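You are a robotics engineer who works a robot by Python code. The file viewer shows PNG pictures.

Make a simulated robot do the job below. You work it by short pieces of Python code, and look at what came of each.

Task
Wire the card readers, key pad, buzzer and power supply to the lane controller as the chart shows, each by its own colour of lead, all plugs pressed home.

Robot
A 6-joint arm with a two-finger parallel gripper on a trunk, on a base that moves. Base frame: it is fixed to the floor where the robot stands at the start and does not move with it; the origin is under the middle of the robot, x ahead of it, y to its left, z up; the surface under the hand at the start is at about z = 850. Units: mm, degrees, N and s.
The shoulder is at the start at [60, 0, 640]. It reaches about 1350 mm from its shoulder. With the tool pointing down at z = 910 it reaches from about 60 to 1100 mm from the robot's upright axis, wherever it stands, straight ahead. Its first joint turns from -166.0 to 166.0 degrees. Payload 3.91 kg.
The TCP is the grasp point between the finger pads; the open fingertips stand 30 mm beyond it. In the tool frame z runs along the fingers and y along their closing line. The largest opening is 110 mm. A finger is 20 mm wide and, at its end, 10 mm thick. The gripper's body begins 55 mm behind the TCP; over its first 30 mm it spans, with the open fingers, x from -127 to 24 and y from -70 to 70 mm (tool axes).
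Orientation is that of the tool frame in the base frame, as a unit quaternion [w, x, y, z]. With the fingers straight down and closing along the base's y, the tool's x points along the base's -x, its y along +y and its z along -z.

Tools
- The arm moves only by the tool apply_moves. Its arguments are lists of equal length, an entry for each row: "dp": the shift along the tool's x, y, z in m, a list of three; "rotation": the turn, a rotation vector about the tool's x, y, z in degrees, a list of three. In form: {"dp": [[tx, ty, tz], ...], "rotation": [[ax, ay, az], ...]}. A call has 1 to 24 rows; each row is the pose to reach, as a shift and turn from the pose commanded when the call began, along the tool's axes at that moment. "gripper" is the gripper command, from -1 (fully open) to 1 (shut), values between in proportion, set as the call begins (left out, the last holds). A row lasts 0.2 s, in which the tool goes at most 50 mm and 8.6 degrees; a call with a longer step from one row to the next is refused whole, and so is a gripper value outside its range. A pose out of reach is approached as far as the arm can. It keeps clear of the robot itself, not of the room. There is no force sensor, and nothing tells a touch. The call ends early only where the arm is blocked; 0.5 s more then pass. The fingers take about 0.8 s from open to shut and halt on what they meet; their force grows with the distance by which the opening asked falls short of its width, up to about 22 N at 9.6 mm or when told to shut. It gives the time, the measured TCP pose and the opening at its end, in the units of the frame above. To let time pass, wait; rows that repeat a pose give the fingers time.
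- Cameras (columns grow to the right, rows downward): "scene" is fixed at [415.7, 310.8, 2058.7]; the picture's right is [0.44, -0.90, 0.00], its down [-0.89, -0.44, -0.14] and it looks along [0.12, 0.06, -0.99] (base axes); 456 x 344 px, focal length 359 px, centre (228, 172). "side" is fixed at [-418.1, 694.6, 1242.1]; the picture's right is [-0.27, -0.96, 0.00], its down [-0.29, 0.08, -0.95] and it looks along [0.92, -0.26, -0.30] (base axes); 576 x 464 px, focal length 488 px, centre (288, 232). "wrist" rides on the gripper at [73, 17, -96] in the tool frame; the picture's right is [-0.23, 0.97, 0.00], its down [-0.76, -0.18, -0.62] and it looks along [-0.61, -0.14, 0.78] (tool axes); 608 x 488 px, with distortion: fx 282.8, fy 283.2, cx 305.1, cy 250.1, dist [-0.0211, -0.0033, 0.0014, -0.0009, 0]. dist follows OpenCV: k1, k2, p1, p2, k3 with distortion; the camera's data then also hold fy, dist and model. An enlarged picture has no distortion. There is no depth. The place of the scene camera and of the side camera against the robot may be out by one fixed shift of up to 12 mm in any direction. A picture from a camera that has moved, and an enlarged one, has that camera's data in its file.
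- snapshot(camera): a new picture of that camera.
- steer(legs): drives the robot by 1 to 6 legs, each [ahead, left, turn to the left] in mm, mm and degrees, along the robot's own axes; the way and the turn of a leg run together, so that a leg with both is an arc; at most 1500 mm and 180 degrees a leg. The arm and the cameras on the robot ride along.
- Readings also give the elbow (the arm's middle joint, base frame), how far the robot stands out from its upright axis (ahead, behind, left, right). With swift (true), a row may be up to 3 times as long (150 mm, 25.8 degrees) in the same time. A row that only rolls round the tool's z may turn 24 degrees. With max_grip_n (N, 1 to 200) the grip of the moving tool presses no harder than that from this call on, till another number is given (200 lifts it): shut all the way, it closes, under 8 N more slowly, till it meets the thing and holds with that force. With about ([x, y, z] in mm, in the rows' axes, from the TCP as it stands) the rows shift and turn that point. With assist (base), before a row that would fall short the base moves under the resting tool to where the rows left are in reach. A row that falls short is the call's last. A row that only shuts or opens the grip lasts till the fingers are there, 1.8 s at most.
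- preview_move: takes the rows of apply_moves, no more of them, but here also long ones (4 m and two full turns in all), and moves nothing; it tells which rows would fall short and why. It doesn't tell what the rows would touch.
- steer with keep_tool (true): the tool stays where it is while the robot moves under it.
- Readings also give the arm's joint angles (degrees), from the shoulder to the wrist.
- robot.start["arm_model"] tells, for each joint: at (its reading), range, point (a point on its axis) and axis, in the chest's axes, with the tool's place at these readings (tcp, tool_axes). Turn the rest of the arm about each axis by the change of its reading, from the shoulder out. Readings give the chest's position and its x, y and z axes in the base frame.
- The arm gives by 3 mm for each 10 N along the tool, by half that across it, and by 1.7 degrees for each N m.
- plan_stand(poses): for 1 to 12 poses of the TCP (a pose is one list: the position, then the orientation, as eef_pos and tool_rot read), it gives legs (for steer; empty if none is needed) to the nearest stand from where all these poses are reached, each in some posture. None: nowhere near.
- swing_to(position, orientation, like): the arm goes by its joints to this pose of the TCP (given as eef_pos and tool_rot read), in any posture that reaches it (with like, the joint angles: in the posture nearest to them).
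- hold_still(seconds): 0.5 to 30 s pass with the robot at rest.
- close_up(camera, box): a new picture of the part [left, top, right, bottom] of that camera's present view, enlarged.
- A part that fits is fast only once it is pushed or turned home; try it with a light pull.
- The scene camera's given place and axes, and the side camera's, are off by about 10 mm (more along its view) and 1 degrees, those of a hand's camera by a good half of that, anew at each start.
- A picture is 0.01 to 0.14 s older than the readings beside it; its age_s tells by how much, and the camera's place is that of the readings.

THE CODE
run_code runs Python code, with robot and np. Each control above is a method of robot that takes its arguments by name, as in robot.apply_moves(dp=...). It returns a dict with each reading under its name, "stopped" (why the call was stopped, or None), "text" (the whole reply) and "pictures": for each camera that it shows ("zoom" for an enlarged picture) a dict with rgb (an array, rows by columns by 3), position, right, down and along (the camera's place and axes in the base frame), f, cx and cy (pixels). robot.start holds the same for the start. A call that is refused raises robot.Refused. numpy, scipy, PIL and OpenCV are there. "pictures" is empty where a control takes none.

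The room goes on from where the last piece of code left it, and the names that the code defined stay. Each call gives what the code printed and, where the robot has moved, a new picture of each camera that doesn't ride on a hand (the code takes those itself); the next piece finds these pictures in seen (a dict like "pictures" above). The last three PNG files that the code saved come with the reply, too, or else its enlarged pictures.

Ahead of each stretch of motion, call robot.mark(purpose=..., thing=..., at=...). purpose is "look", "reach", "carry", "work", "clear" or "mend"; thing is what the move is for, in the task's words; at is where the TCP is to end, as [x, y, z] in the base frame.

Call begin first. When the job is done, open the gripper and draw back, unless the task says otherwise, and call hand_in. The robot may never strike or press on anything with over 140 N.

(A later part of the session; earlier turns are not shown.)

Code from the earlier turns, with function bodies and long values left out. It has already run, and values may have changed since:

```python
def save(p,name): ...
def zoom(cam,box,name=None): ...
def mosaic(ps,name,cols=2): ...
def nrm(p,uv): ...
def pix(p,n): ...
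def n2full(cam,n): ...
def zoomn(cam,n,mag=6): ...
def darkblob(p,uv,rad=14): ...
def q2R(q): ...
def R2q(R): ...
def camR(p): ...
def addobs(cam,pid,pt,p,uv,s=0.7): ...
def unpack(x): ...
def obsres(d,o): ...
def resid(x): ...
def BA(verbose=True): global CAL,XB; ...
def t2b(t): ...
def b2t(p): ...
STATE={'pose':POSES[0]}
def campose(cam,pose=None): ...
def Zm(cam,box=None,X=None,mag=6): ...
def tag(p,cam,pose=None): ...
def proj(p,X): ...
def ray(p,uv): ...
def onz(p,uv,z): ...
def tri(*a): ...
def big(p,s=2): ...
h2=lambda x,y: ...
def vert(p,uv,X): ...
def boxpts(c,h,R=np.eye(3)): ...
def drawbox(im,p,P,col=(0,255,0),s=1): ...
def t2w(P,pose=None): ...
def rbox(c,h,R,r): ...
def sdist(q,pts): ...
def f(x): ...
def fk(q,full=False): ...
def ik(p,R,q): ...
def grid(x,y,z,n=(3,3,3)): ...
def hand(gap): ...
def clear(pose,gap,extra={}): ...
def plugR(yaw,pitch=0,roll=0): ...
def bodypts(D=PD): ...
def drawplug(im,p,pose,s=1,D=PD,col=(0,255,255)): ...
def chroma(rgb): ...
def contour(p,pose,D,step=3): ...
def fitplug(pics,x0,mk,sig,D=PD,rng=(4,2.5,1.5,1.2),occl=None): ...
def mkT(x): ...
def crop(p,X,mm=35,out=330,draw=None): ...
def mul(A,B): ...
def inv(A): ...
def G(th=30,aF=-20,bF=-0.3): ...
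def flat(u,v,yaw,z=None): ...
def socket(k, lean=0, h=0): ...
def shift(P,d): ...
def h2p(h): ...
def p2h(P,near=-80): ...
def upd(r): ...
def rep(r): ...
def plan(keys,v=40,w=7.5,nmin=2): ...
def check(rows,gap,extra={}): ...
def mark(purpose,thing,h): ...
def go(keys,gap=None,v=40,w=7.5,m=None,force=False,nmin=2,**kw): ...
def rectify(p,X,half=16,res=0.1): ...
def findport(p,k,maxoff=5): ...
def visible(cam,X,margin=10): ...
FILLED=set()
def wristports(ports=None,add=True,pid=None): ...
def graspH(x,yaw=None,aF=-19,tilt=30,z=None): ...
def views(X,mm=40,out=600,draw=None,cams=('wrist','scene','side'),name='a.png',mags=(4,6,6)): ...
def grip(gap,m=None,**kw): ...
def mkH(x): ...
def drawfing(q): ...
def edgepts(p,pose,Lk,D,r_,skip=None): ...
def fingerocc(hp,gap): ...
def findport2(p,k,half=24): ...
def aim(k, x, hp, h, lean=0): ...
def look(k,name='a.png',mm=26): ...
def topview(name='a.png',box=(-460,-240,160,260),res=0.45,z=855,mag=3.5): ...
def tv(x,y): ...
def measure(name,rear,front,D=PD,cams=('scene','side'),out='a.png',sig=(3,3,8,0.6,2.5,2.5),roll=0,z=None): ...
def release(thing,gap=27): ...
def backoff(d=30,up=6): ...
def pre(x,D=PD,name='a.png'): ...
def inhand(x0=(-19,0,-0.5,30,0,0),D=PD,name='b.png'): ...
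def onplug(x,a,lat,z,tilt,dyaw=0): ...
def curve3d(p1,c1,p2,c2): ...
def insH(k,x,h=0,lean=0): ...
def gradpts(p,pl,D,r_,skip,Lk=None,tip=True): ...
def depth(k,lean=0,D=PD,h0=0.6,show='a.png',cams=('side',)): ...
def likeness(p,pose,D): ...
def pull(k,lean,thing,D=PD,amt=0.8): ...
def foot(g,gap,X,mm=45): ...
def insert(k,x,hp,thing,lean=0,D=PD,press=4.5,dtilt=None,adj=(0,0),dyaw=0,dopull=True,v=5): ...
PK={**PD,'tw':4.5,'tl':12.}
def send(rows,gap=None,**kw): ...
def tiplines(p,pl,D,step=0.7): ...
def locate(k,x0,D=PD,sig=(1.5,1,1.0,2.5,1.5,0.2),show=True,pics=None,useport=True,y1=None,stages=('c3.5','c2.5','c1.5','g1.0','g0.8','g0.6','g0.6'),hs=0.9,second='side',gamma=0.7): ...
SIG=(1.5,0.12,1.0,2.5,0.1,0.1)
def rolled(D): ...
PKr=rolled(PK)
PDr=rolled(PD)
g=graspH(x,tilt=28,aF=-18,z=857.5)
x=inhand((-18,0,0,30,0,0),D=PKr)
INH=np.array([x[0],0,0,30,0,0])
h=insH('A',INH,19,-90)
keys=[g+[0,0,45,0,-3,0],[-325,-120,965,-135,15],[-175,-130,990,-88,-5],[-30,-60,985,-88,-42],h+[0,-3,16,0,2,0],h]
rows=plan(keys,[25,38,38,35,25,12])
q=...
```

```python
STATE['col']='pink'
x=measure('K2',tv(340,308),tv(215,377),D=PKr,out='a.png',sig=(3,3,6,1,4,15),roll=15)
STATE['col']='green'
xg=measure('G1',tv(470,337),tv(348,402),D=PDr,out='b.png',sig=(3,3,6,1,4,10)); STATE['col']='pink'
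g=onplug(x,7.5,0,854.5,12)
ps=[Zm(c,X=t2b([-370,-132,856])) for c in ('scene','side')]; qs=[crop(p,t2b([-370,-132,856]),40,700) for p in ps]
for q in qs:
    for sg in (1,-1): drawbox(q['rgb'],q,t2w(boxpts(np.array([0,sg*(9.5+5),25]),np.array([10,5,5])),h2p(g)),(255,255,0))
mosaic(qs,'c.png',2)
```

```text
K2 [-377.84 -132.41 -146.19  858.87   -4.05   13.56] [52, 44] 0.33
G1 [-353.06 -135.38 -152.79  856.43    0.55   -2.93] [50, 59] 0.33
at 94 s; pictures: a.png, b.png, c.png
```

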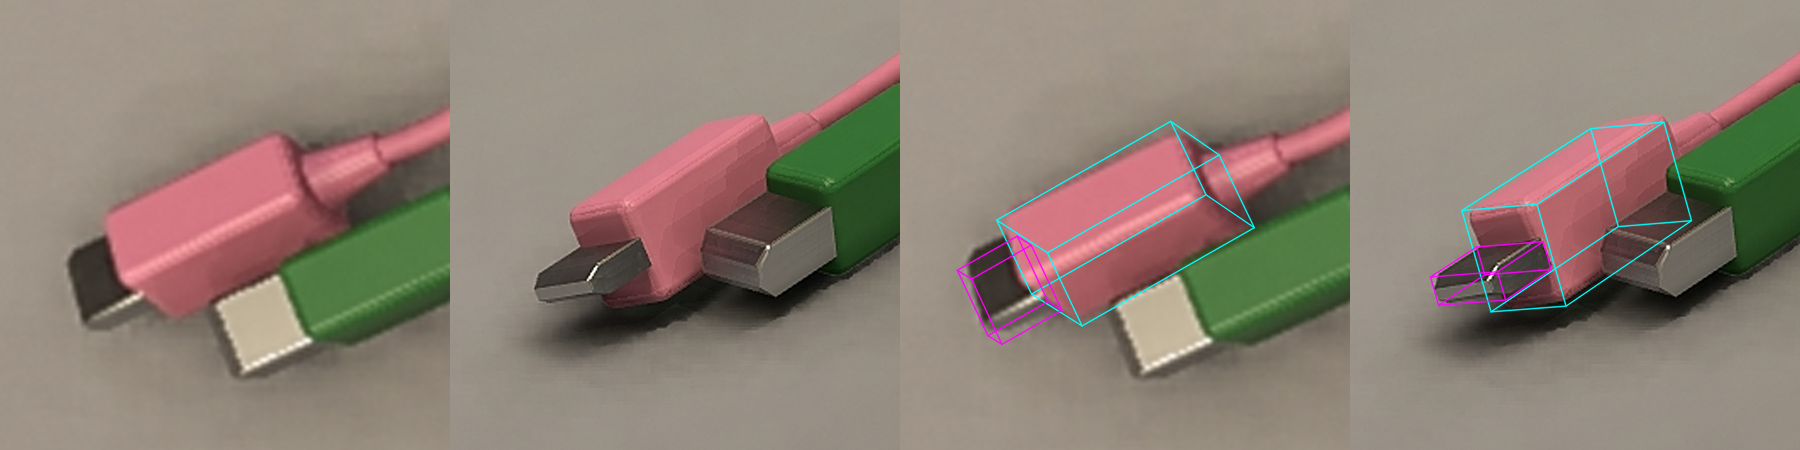

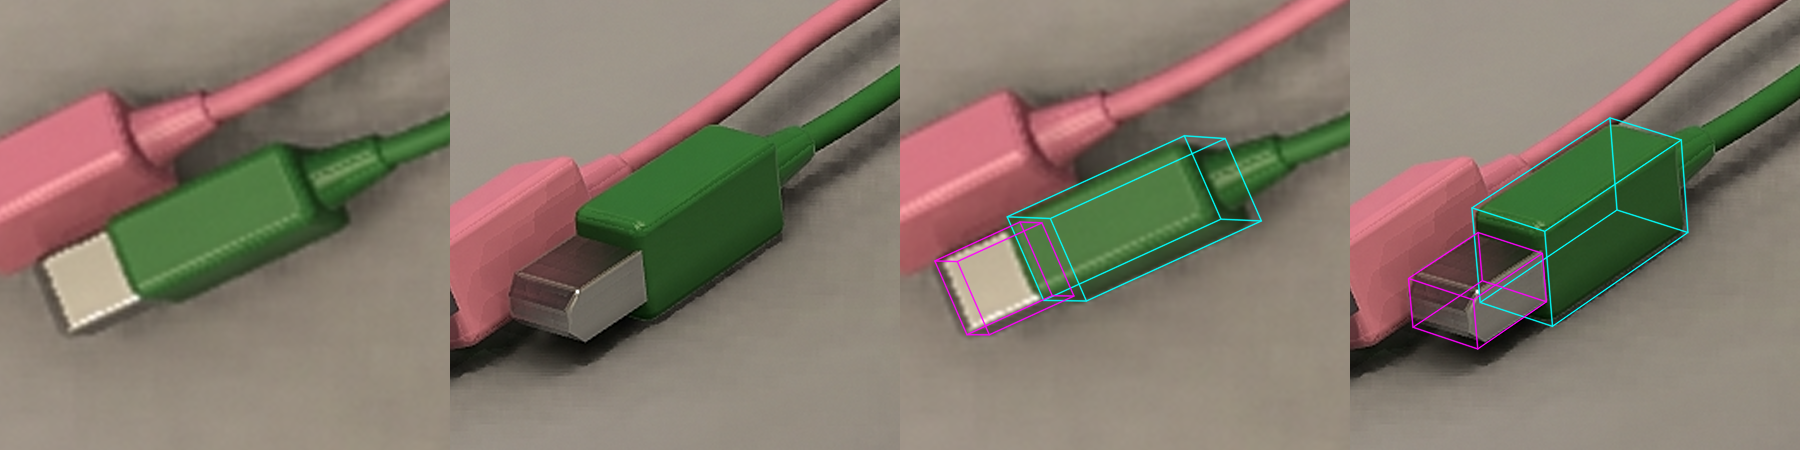

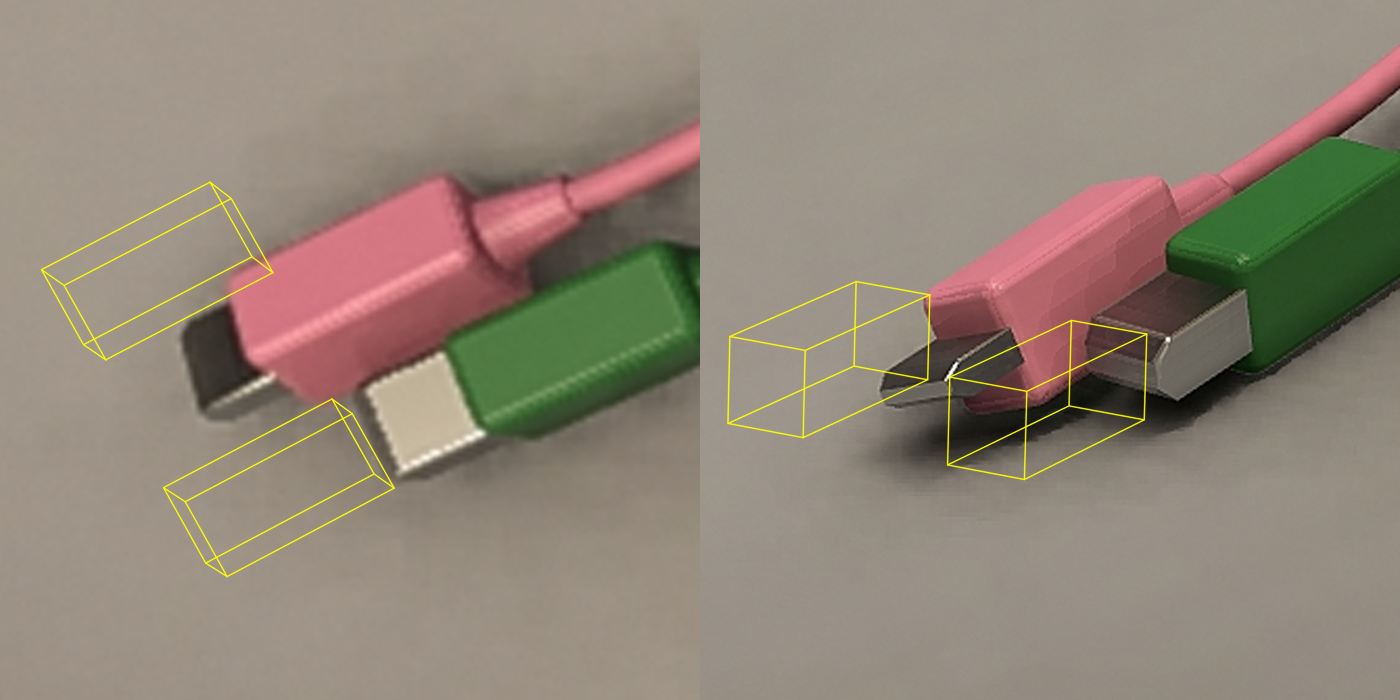

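```python
x=np.array([-378.2,-131.8,-150,858,0,0]); g=onplug(x,7.3,-0.6,854.5,12)
r=go([[-40,-65,970,-92,-42],[-230,-140,965,-120,-5],g+[0,0,50,0,0,0],g+[0,0,24,0,0,0],g],gap=21.5,v=[35,45,42,22,10],w=8.2,m=('mend','slipped pink plug'))
ps,qs=views(t2b([-374,-131,857]),mm=34,name='b.png')
r=grip(6)
sh=np.array([-10,17.5])
r=go([g+[*sh,0.8,0,0,0]],v=8,m=('mend','slide pink plug clear of the green one'))
r=grip(21)
x=measure('K2',onplug(x,-27,0,0,0)[:2]+sh,x[:2]+sh,D=PKr,cams=('wrist','side'),out='c.png',sig=(3,3,6,1,3,10))
g=graspH(x,tilt=26,aF=-14,z=856.5); foot(g,21,t2b(g[:3]))
```

```text
rows 18 clear {'finger': (3.4, 'table'), 'body': (83.7, 'table'), 'copper': (52.7, 'table'), 'cam': (92.5, 'table'), 'wrist': (152.2, 'table')} joints ok True j5..7 [-37.  16.  30.] [13. 82. 95.]
t 98.5 stopped None gap 21.2 
  meas [-384.35 -135.35  854.73 -149.96   11.73    0.25] meas-cmd [ 0.47 -0.42  0.23  0.04 -0.27  0.25] q [-63.    9.8  98.6  12.4  70.3  94.3]
t 99.2 stopped None gap 12.4 
  meas [-384.7  -135.18  855.28 -150.1    12.24    0.18] meas-cmd [ 0.12 -0.25  0.78 -0.1   0.24  0.18] q [-62.8   9.7  98.7  12.9  70.2  94. ]
rows 4 clear {'finger': (3.6, 'table'), 'body': (83.8, 'table'), 'copper': (52.9, 'table'), 'cam': (148.3, 'table'), 'wrist': (165.1, 'table')} joints ok True j5..7 [12. 71. 94.] [13. 71. 94.]
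t 100.4 stopped None gap 12.4 
  meas [-394.7  -116.69  854.27 -150.1    12.13    0.15] meas-cmd [ 0.13  0.74 -1.03 -0.1   0.13  0.15] q [-62.6  11.6  96.2  12.8  70.8  93.9]
t 101.0 stopped None gap 20.8 
  meas [-394.13 -116.5   854.74 -150.06   11.87   -0.18] meas-cmd [ 0.69  0.93 -0.56 -0.06 -0.13 -0.18] q [-62.6  11.4  96.4  12.6  70.5  94. ]
K2 [-386.1  -112.12 -155.34  856.34    0.63   -0.71] [46, 12] 0.15
at 101 s; pictures: scene, side, b.png, c.png, a.png
```

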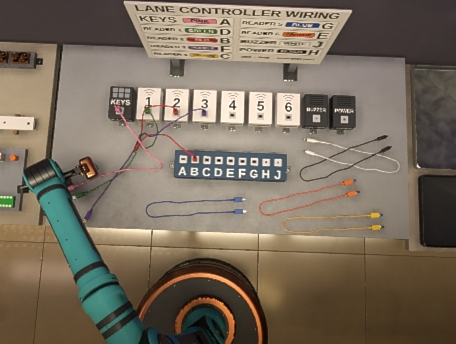

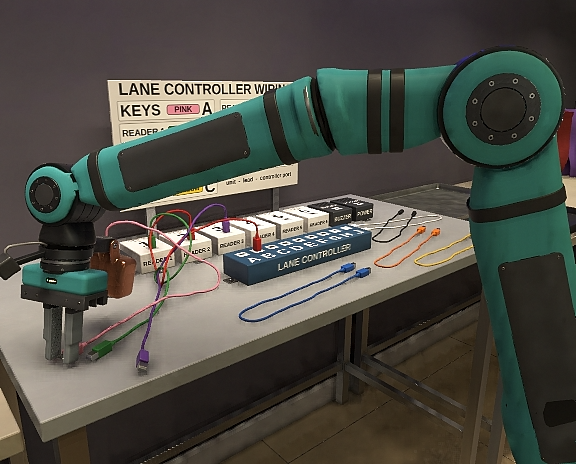

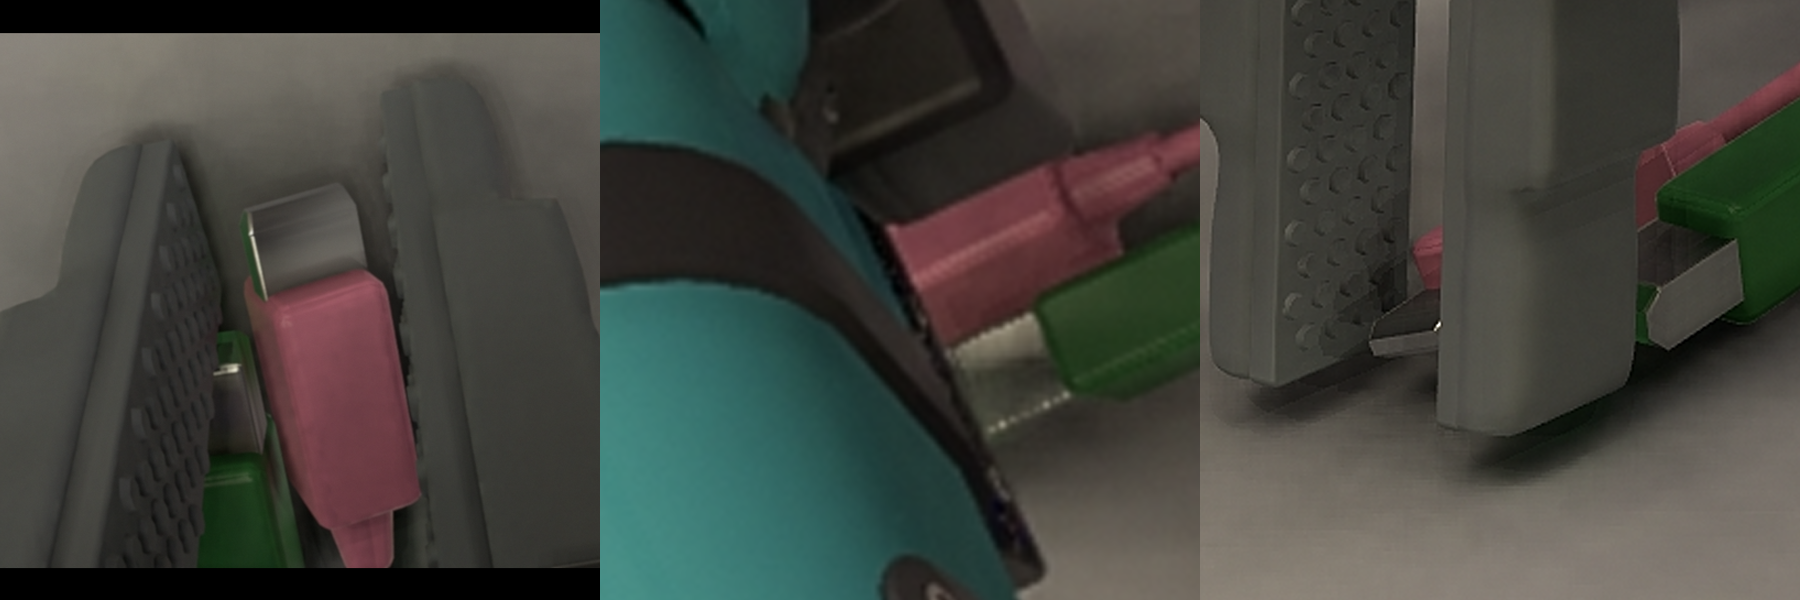

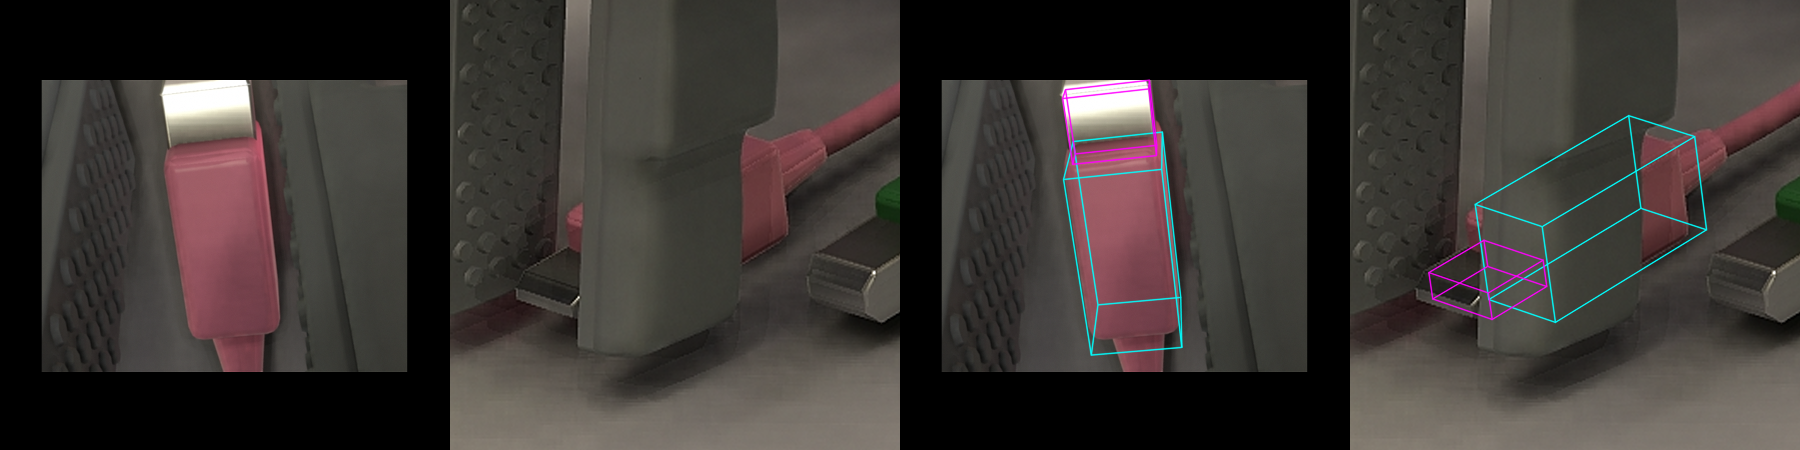

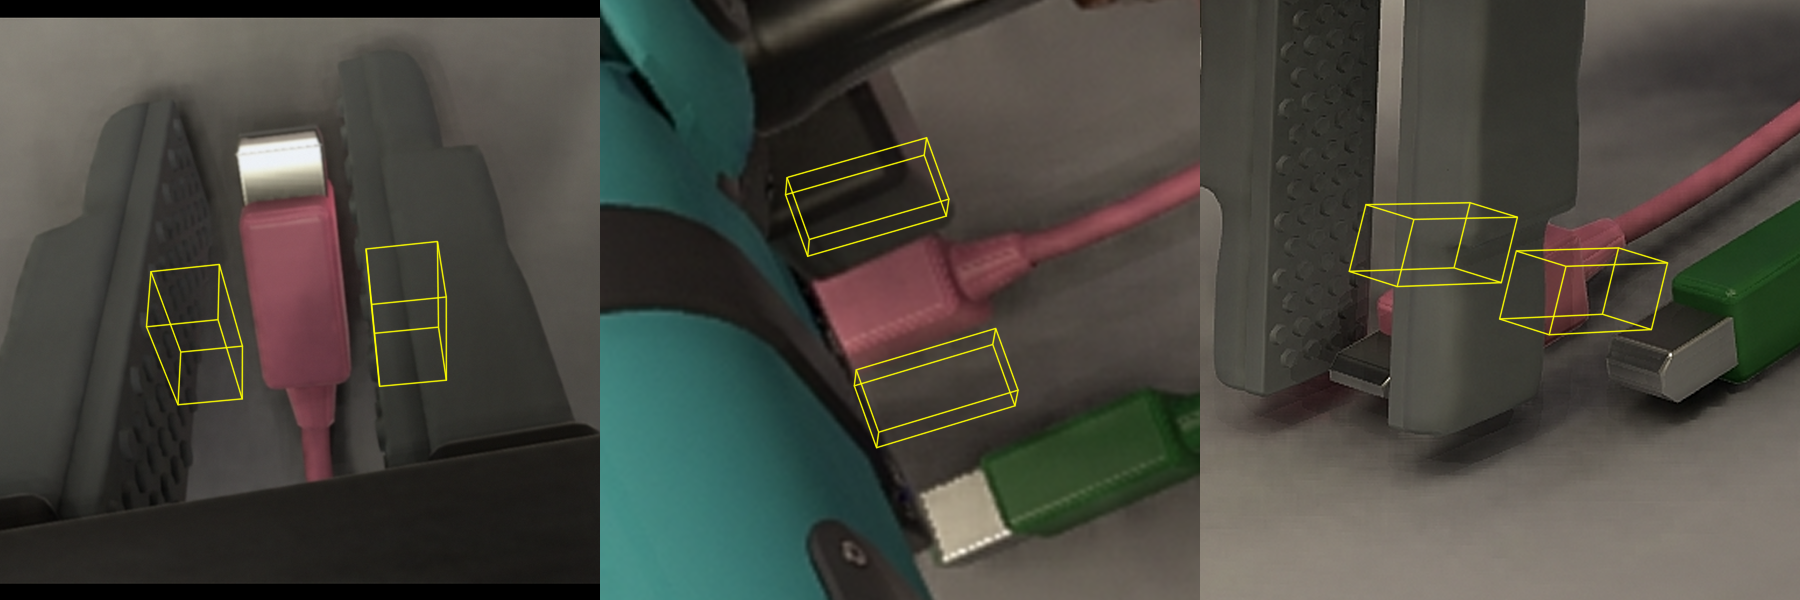

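```python
g=graspH(x,tilt=26,aF=-12.5,z=856.0)
r=go([g],gap=21,v=10,m=('mend','slipped pink plug'))
r=grip(0)
x=inhand((-14.5,0,-1,26,0,0),D=PKr,name='b.png')
r=go([g+[3,0,50,0,-2,0],[-335,-115,950,-135,15]],v=[18,28],w=6,m=('carry','pink plug to port A'))
x=inhand((-14.5,0,-1,26,0,0),D=PKr,name='c.png')
save(Zm('side',X=t2b([-300,-90,920]),mag=3),'a.png')
```

```text
rows 4 clear {'finger': (2.6, 'table'), 'body': (72.9, 'table'), 'copper': (19.7, 'table'), 'cam': (151.2, 'table'), 'wrist': (147.3, 'table')} joints ok True j5..7 [15. 69. 87.] [28. 71. 93.]
t 102.2 stopped None gap 20.8 
  meas [-374.18 -107.97  855.81 -155.57   25.89    0.05] meas-cmd [ 0.57 -1.06 -0.19 -0.23 -0.11  0.05] q [-56.4  10.3  99.7  27.7  68.7  87.4]
t 102.8 stopped None gap 12.0 
  meas [-374.49 -107.66  855.53 -155.58   25.99    0.09] meas-cmd [ 0.25 -0.75 -0.47 -0.24 -0.01  0.09] q [-56.5  10.4  99.6  27.7  68.7  87.4]
inhand [-16.07   1.7   -0.93  25.99  -8.17   0.19] [50] 1.24
rows 8 clear {'finger': (12.0, 'table'), 'body': (82.4, 'table'), 'copper': (29.4, 'table'), 'cam': (167.2, 'table'), 'wrist': (156.8, 'table')} joints ok True j5..7 [15. 70. 76.] [27. 85. 90.]
t 104.9 stopped None gap 12.0 
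  meas [-334.55 -115.32  949.23 -135.16   15.09   -0.07] meas-cmd [ 0.45 -0.32 -0.77 -0.16  0.09 -0.07] q [-57.5   8.5  90.6  14.8  84.1  76. ]
inhand [-15.92   0.29  -1.04  26.01  -0.65  -0.08] [44] 0.35
at 105 s; pictures: scene, side, b.png, c.png, a.png
```

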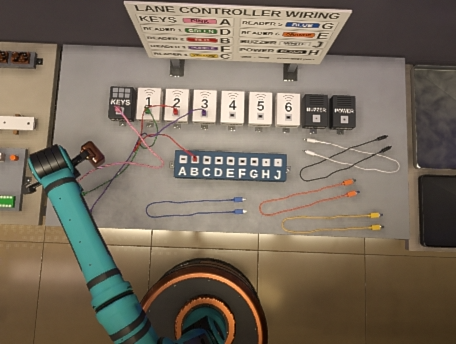

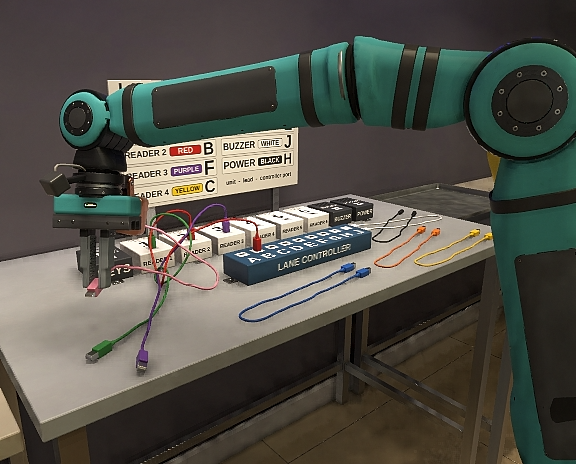

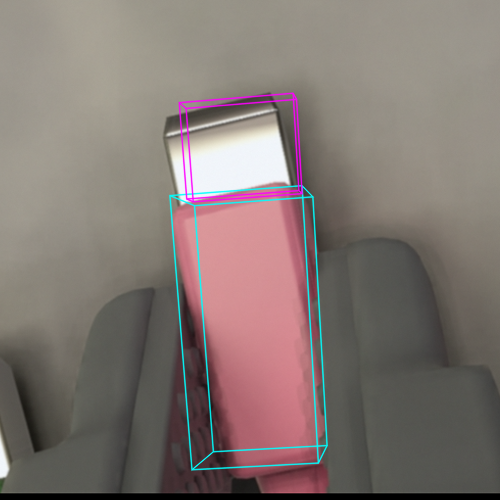

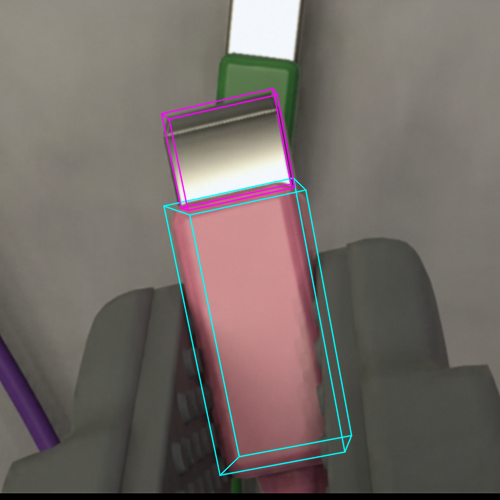

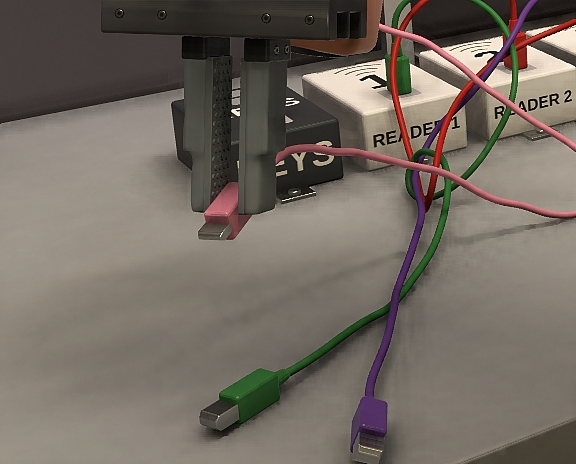

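```python
INH=np.array([-16,0,-1,27,0,0]); h=insH('A',INH,19,-90); h[2]+=1; print(h)
r=go([[-175,-130,985,-88,-8],[-30,-60,980,-88,-45],h+[0,-3,16,0,2,0],h],v=[33,33,25,12],w=6.5,m=('carry','pink plug to port A'))
topview('c.png')
if STATE['gap']>5: INH2,hp=locate('A',INH,D=PKr,sig=SIG)
```

```text
[  0.      1.    930.037 -90.    -63.      0.   ]
rows 20 clear {'finger': (27.1, 'ctrl'), 'body': (59.1, 'ctrl'), 'copper': (144.6, 'table'), 'cam': (60.8, 'table'), 'wrist': (119.2, 'table')} joints ok True j5..7 [-79.   9.  21.] [14. 89. 84.]
t 109.5 stopped None gap 12.0 
  meas [  1.13   2.02 930.37 -89.92 -62.76   0.31] meas-cmd [1.13 1.02 0.33 0.08 0.24 0.31] q [-35.  -11.2 126.4 -76.3   9.6  80.9]
port in wrist [-0.51  2.91 13.48  5.61]
n [40, 37] inhand [-15.84   0.12  -1.36  25.97   0.06   0.  ] true-cmd [ 0.78 -0.3  -0.64  0.01  0.02  0.02] dil [-0.03  0.15  0.06  0.03 -0.03  0.44 -0.08  0.  ]
tip-socket [ 0.92 -1.12 10.25] axis lean uv deg [ 0.07 -1.06] b dir -90.02
at 109 s; pictures: scene, side, c.png, a.png
```

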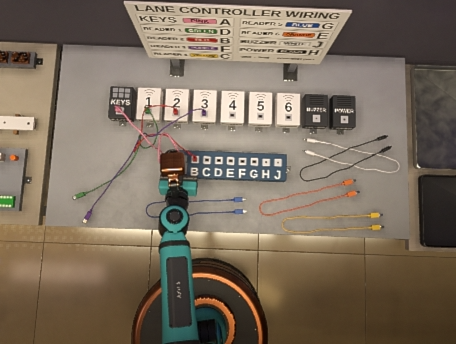

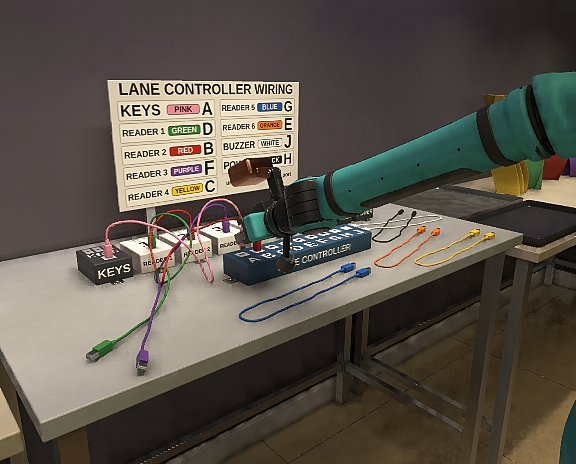

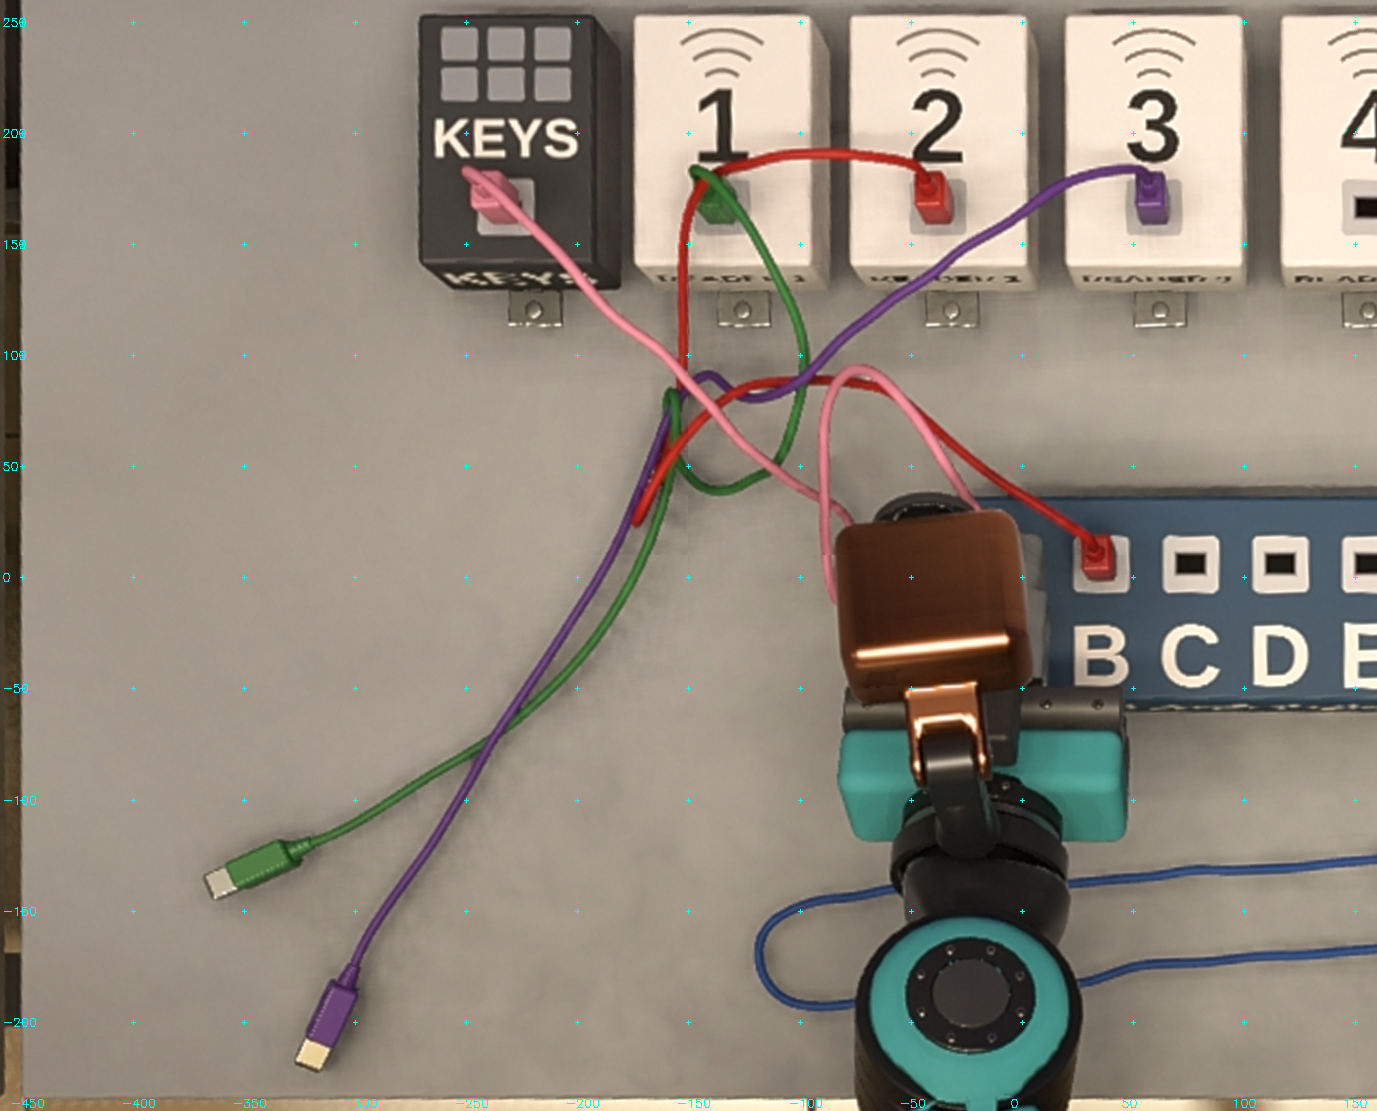

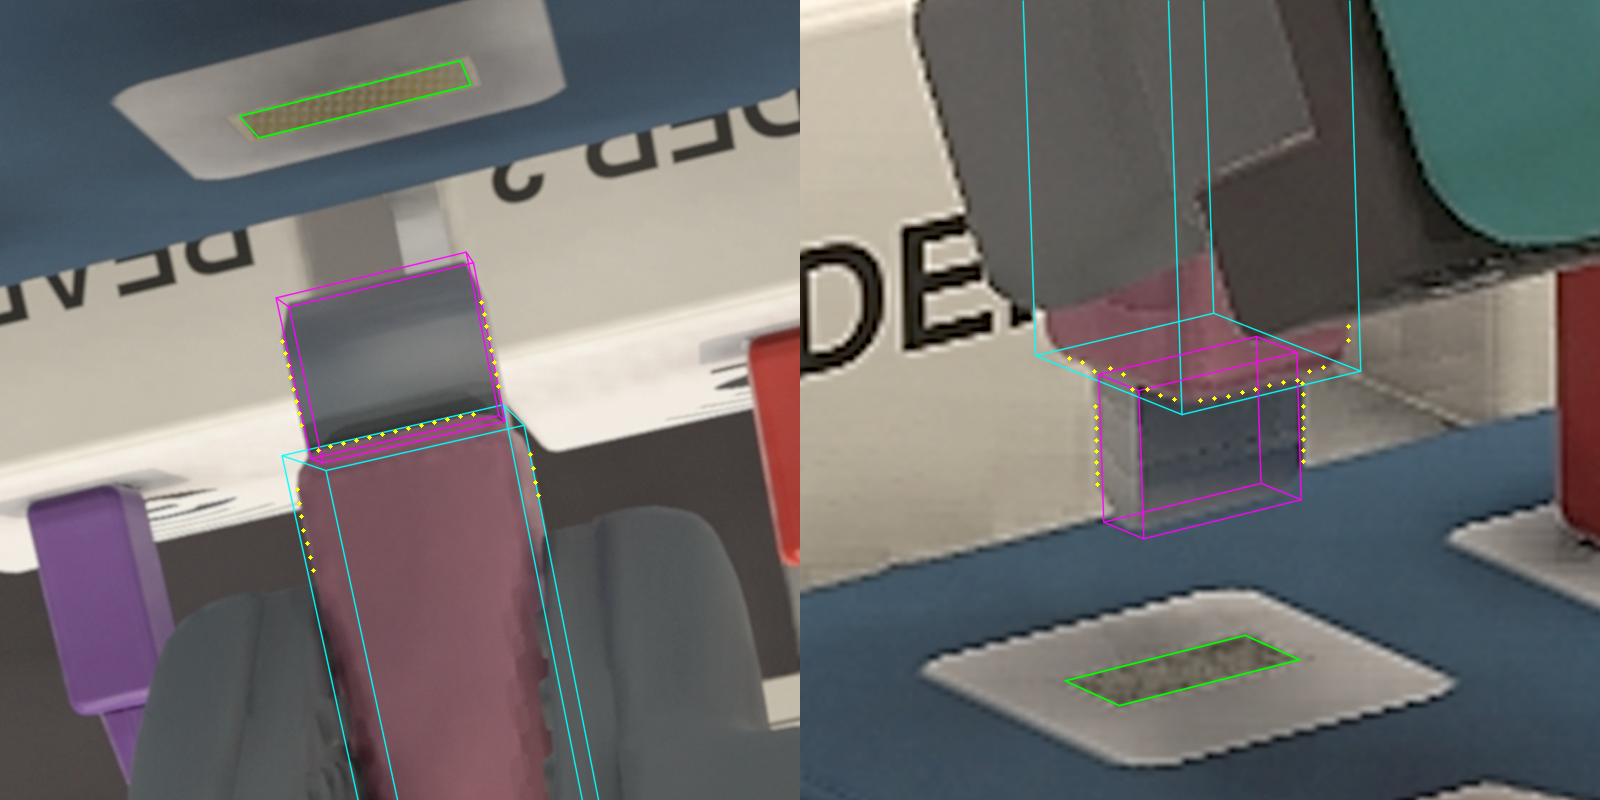

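```python
PK.update(tw=4.5,th=12.); PKr=rolled(PK)
d=insert('A',INH2,hp,'pink plug into port A',lean=-90,D=PKr,dtilt=-0.7,dopull=False)
```

```text
dtilt -0.7 k0 [ -0.92   1.82 910.5  -90.   -63.7    0.  ]
rows 7 clear {'finger': (3.0, 'ctrl'), 'body': (37.7, 'ctrl'), 'copper': (125.1, 'ctrl'), 'cam': (34.7, 'table'), 'wrist': (92.9, 'table')} joints ok True j5..7 [-102.    9.   88.] [-84.  10. 107.]
t 111.2 stopped None gap 12.0 
  meas [ -0.22   1.94 912.61 -89.57 -64.35   0.74] meas-cmd [ 0.7   0.12  6.61  0.43 -0.65  0.74] q [ -35.3  -10.3  128.4 -100.8   10.   105.5]
A gap,du,dv,tilts [ 0.76 -0.06  0.01 -0.48  0.03  0.03] n [6]
at 111 s; pictures: scene, side, b.png
```

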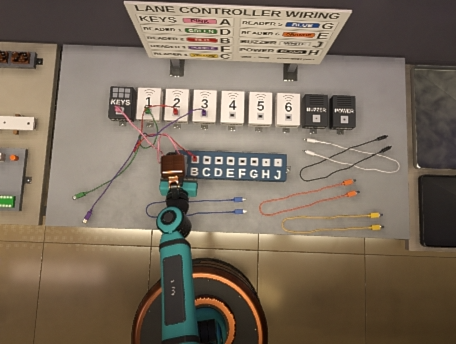

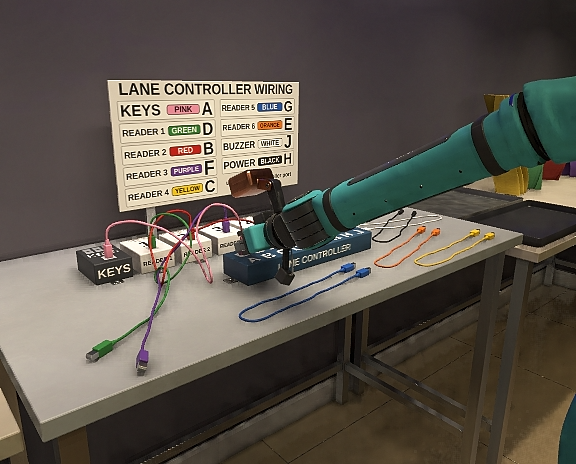

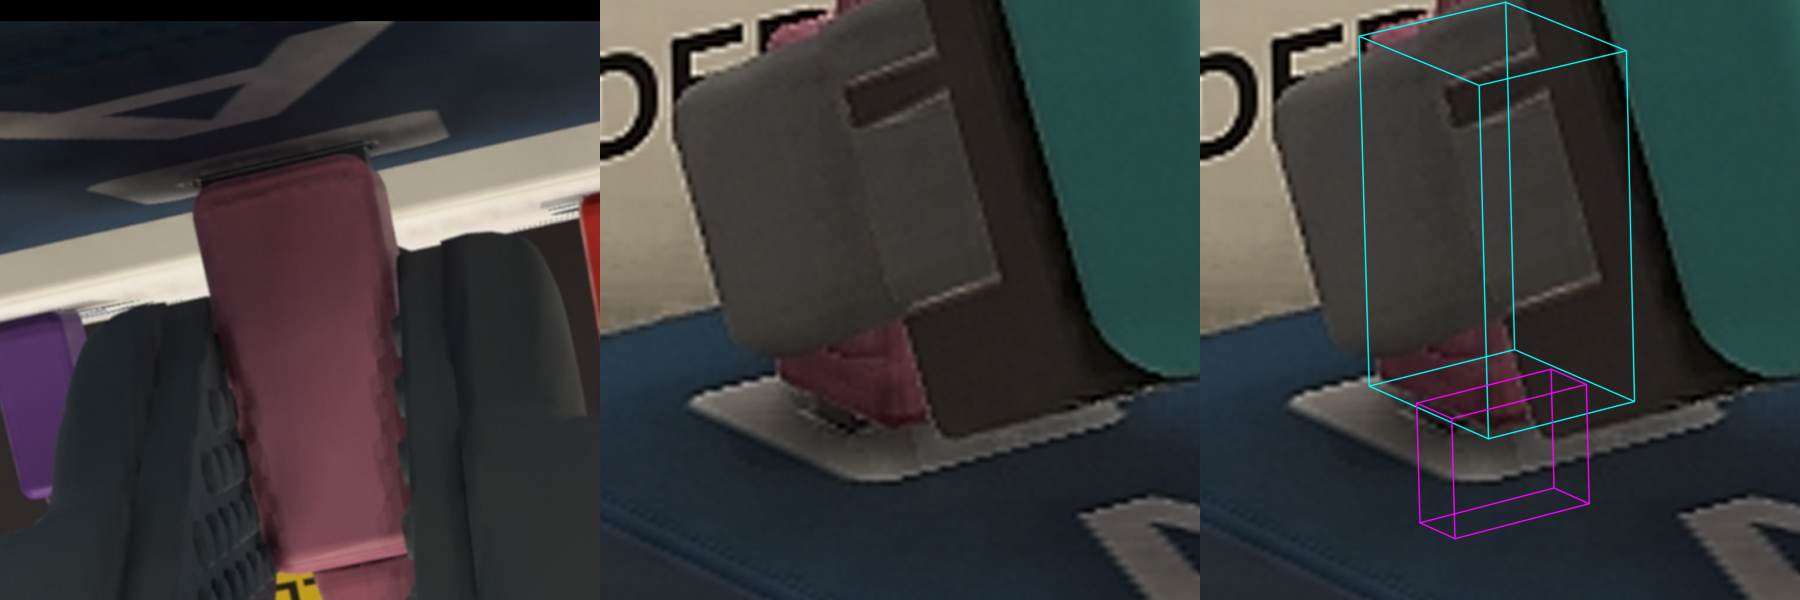

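```python
r=go([STATE['k0']+[0,0,-6.5,0,0,0]],v=3,m=('work','pink plug into port A'),force=True)
d=depth('A',-90,PKr,h0=0.2)
```

```text
rows 2 clear {'finger': (1.0, 'ctrl'), 'body': (36.2, 'ctrl'), 'copper': (123.1, 'ctrl'), 'cam': (32.7, 'table'), 'wrist': (90.9, 'table')} joints ok True j5..7 [-103.   10.  107.] [-102.   10.  108.]
t 111.8 stopped None gap 12.0 
  meas [ -0.61   1.44 910.72 -89.71 -64.37   0.53] meas-cmd [ 0.31 -0.37  6.72  0.29 -0.67  0.53] q [ -35.2  -10.4  128.5 -102.7   10.   107.3]
A gap,du,dv,tilts [ 0.18 -0.04  0.    0.49 -0.    0.03] n [7]
at 112 s; pictures: scene, side, a.png
```

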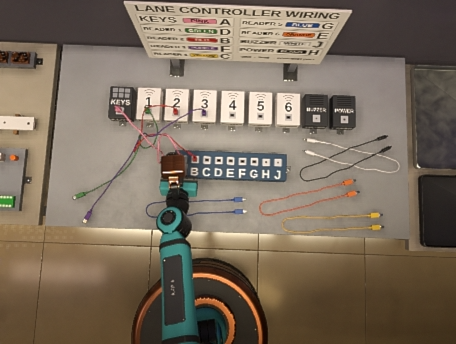

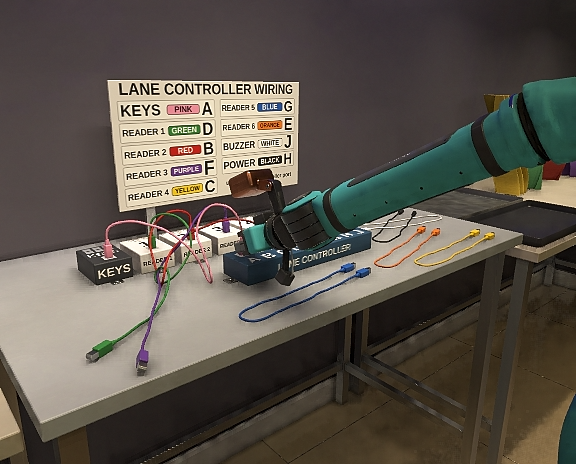

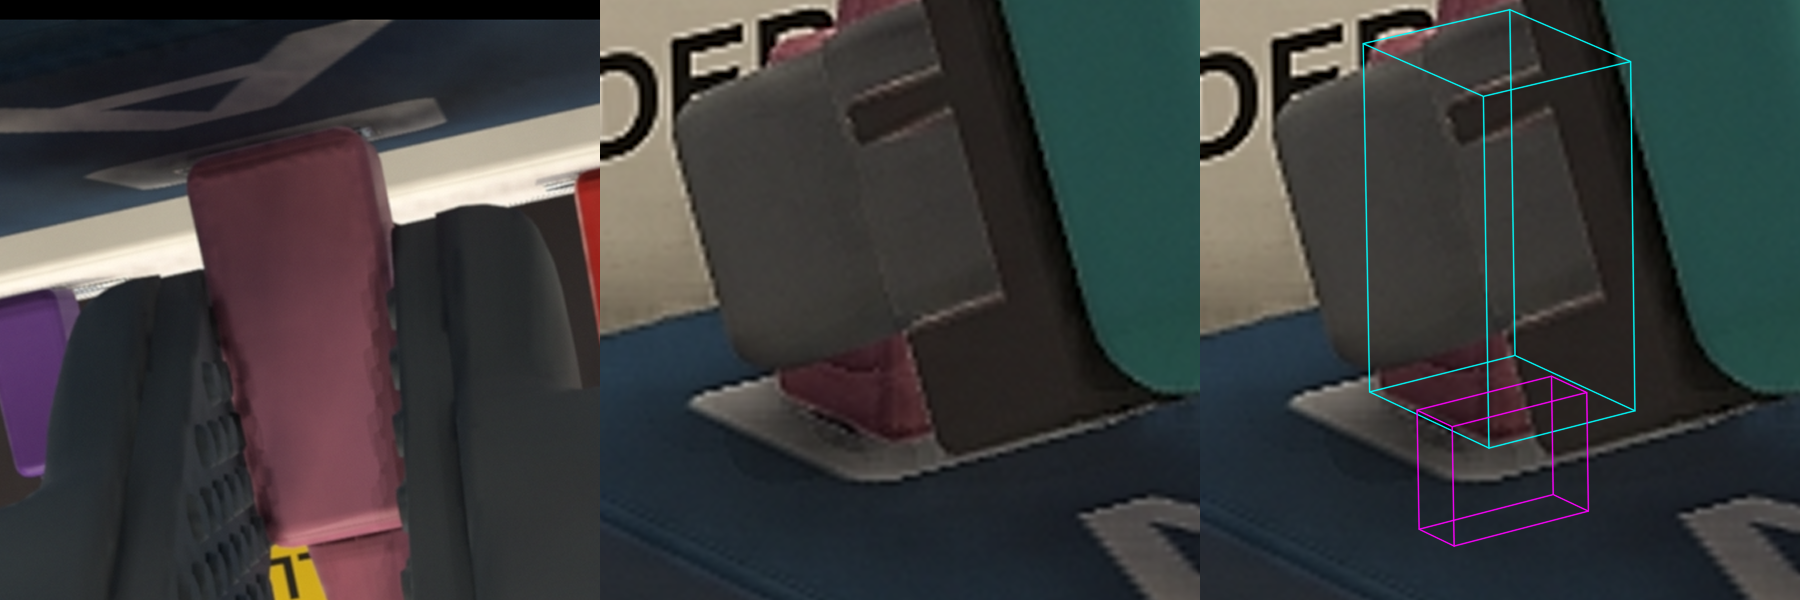

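```python
d=pull('A',-90,'pink plug',PKr,amt=0.6); FILLED.add('A')
topview('c.png',box=(100,-240,770,260),res=0.48)
STATE['col']='yellow'
```

```text
rows 4 clear {'finger': (2.3, 'ctrl'), 'body': (37.1, 'ctrl'), 'copper': (124.4, 'ctrl'), 'cam': (34.0, 'table'), 'wrist': (92.2, 'table')} joints ok True j5..7 [-102.   10.  103.] [-98.  10. 107.]
t 112.8 stopped None gap 12.0 
  meas [ -0.62   1.7  910.63 -89.95 -63.54   0.33] meas-cmd [ 0.31 -0.12 -0.47  0.05  0.16  0.33] q [-35.1 -10.4 128.2 -96.9   9.7 101.6]
A gap,du,dv,tilts [-0.13 -0.07  0.01 -1.08  0.1  -0.02] n [15]
at 113 s; pictures: scene, side, a.png, c.png
```

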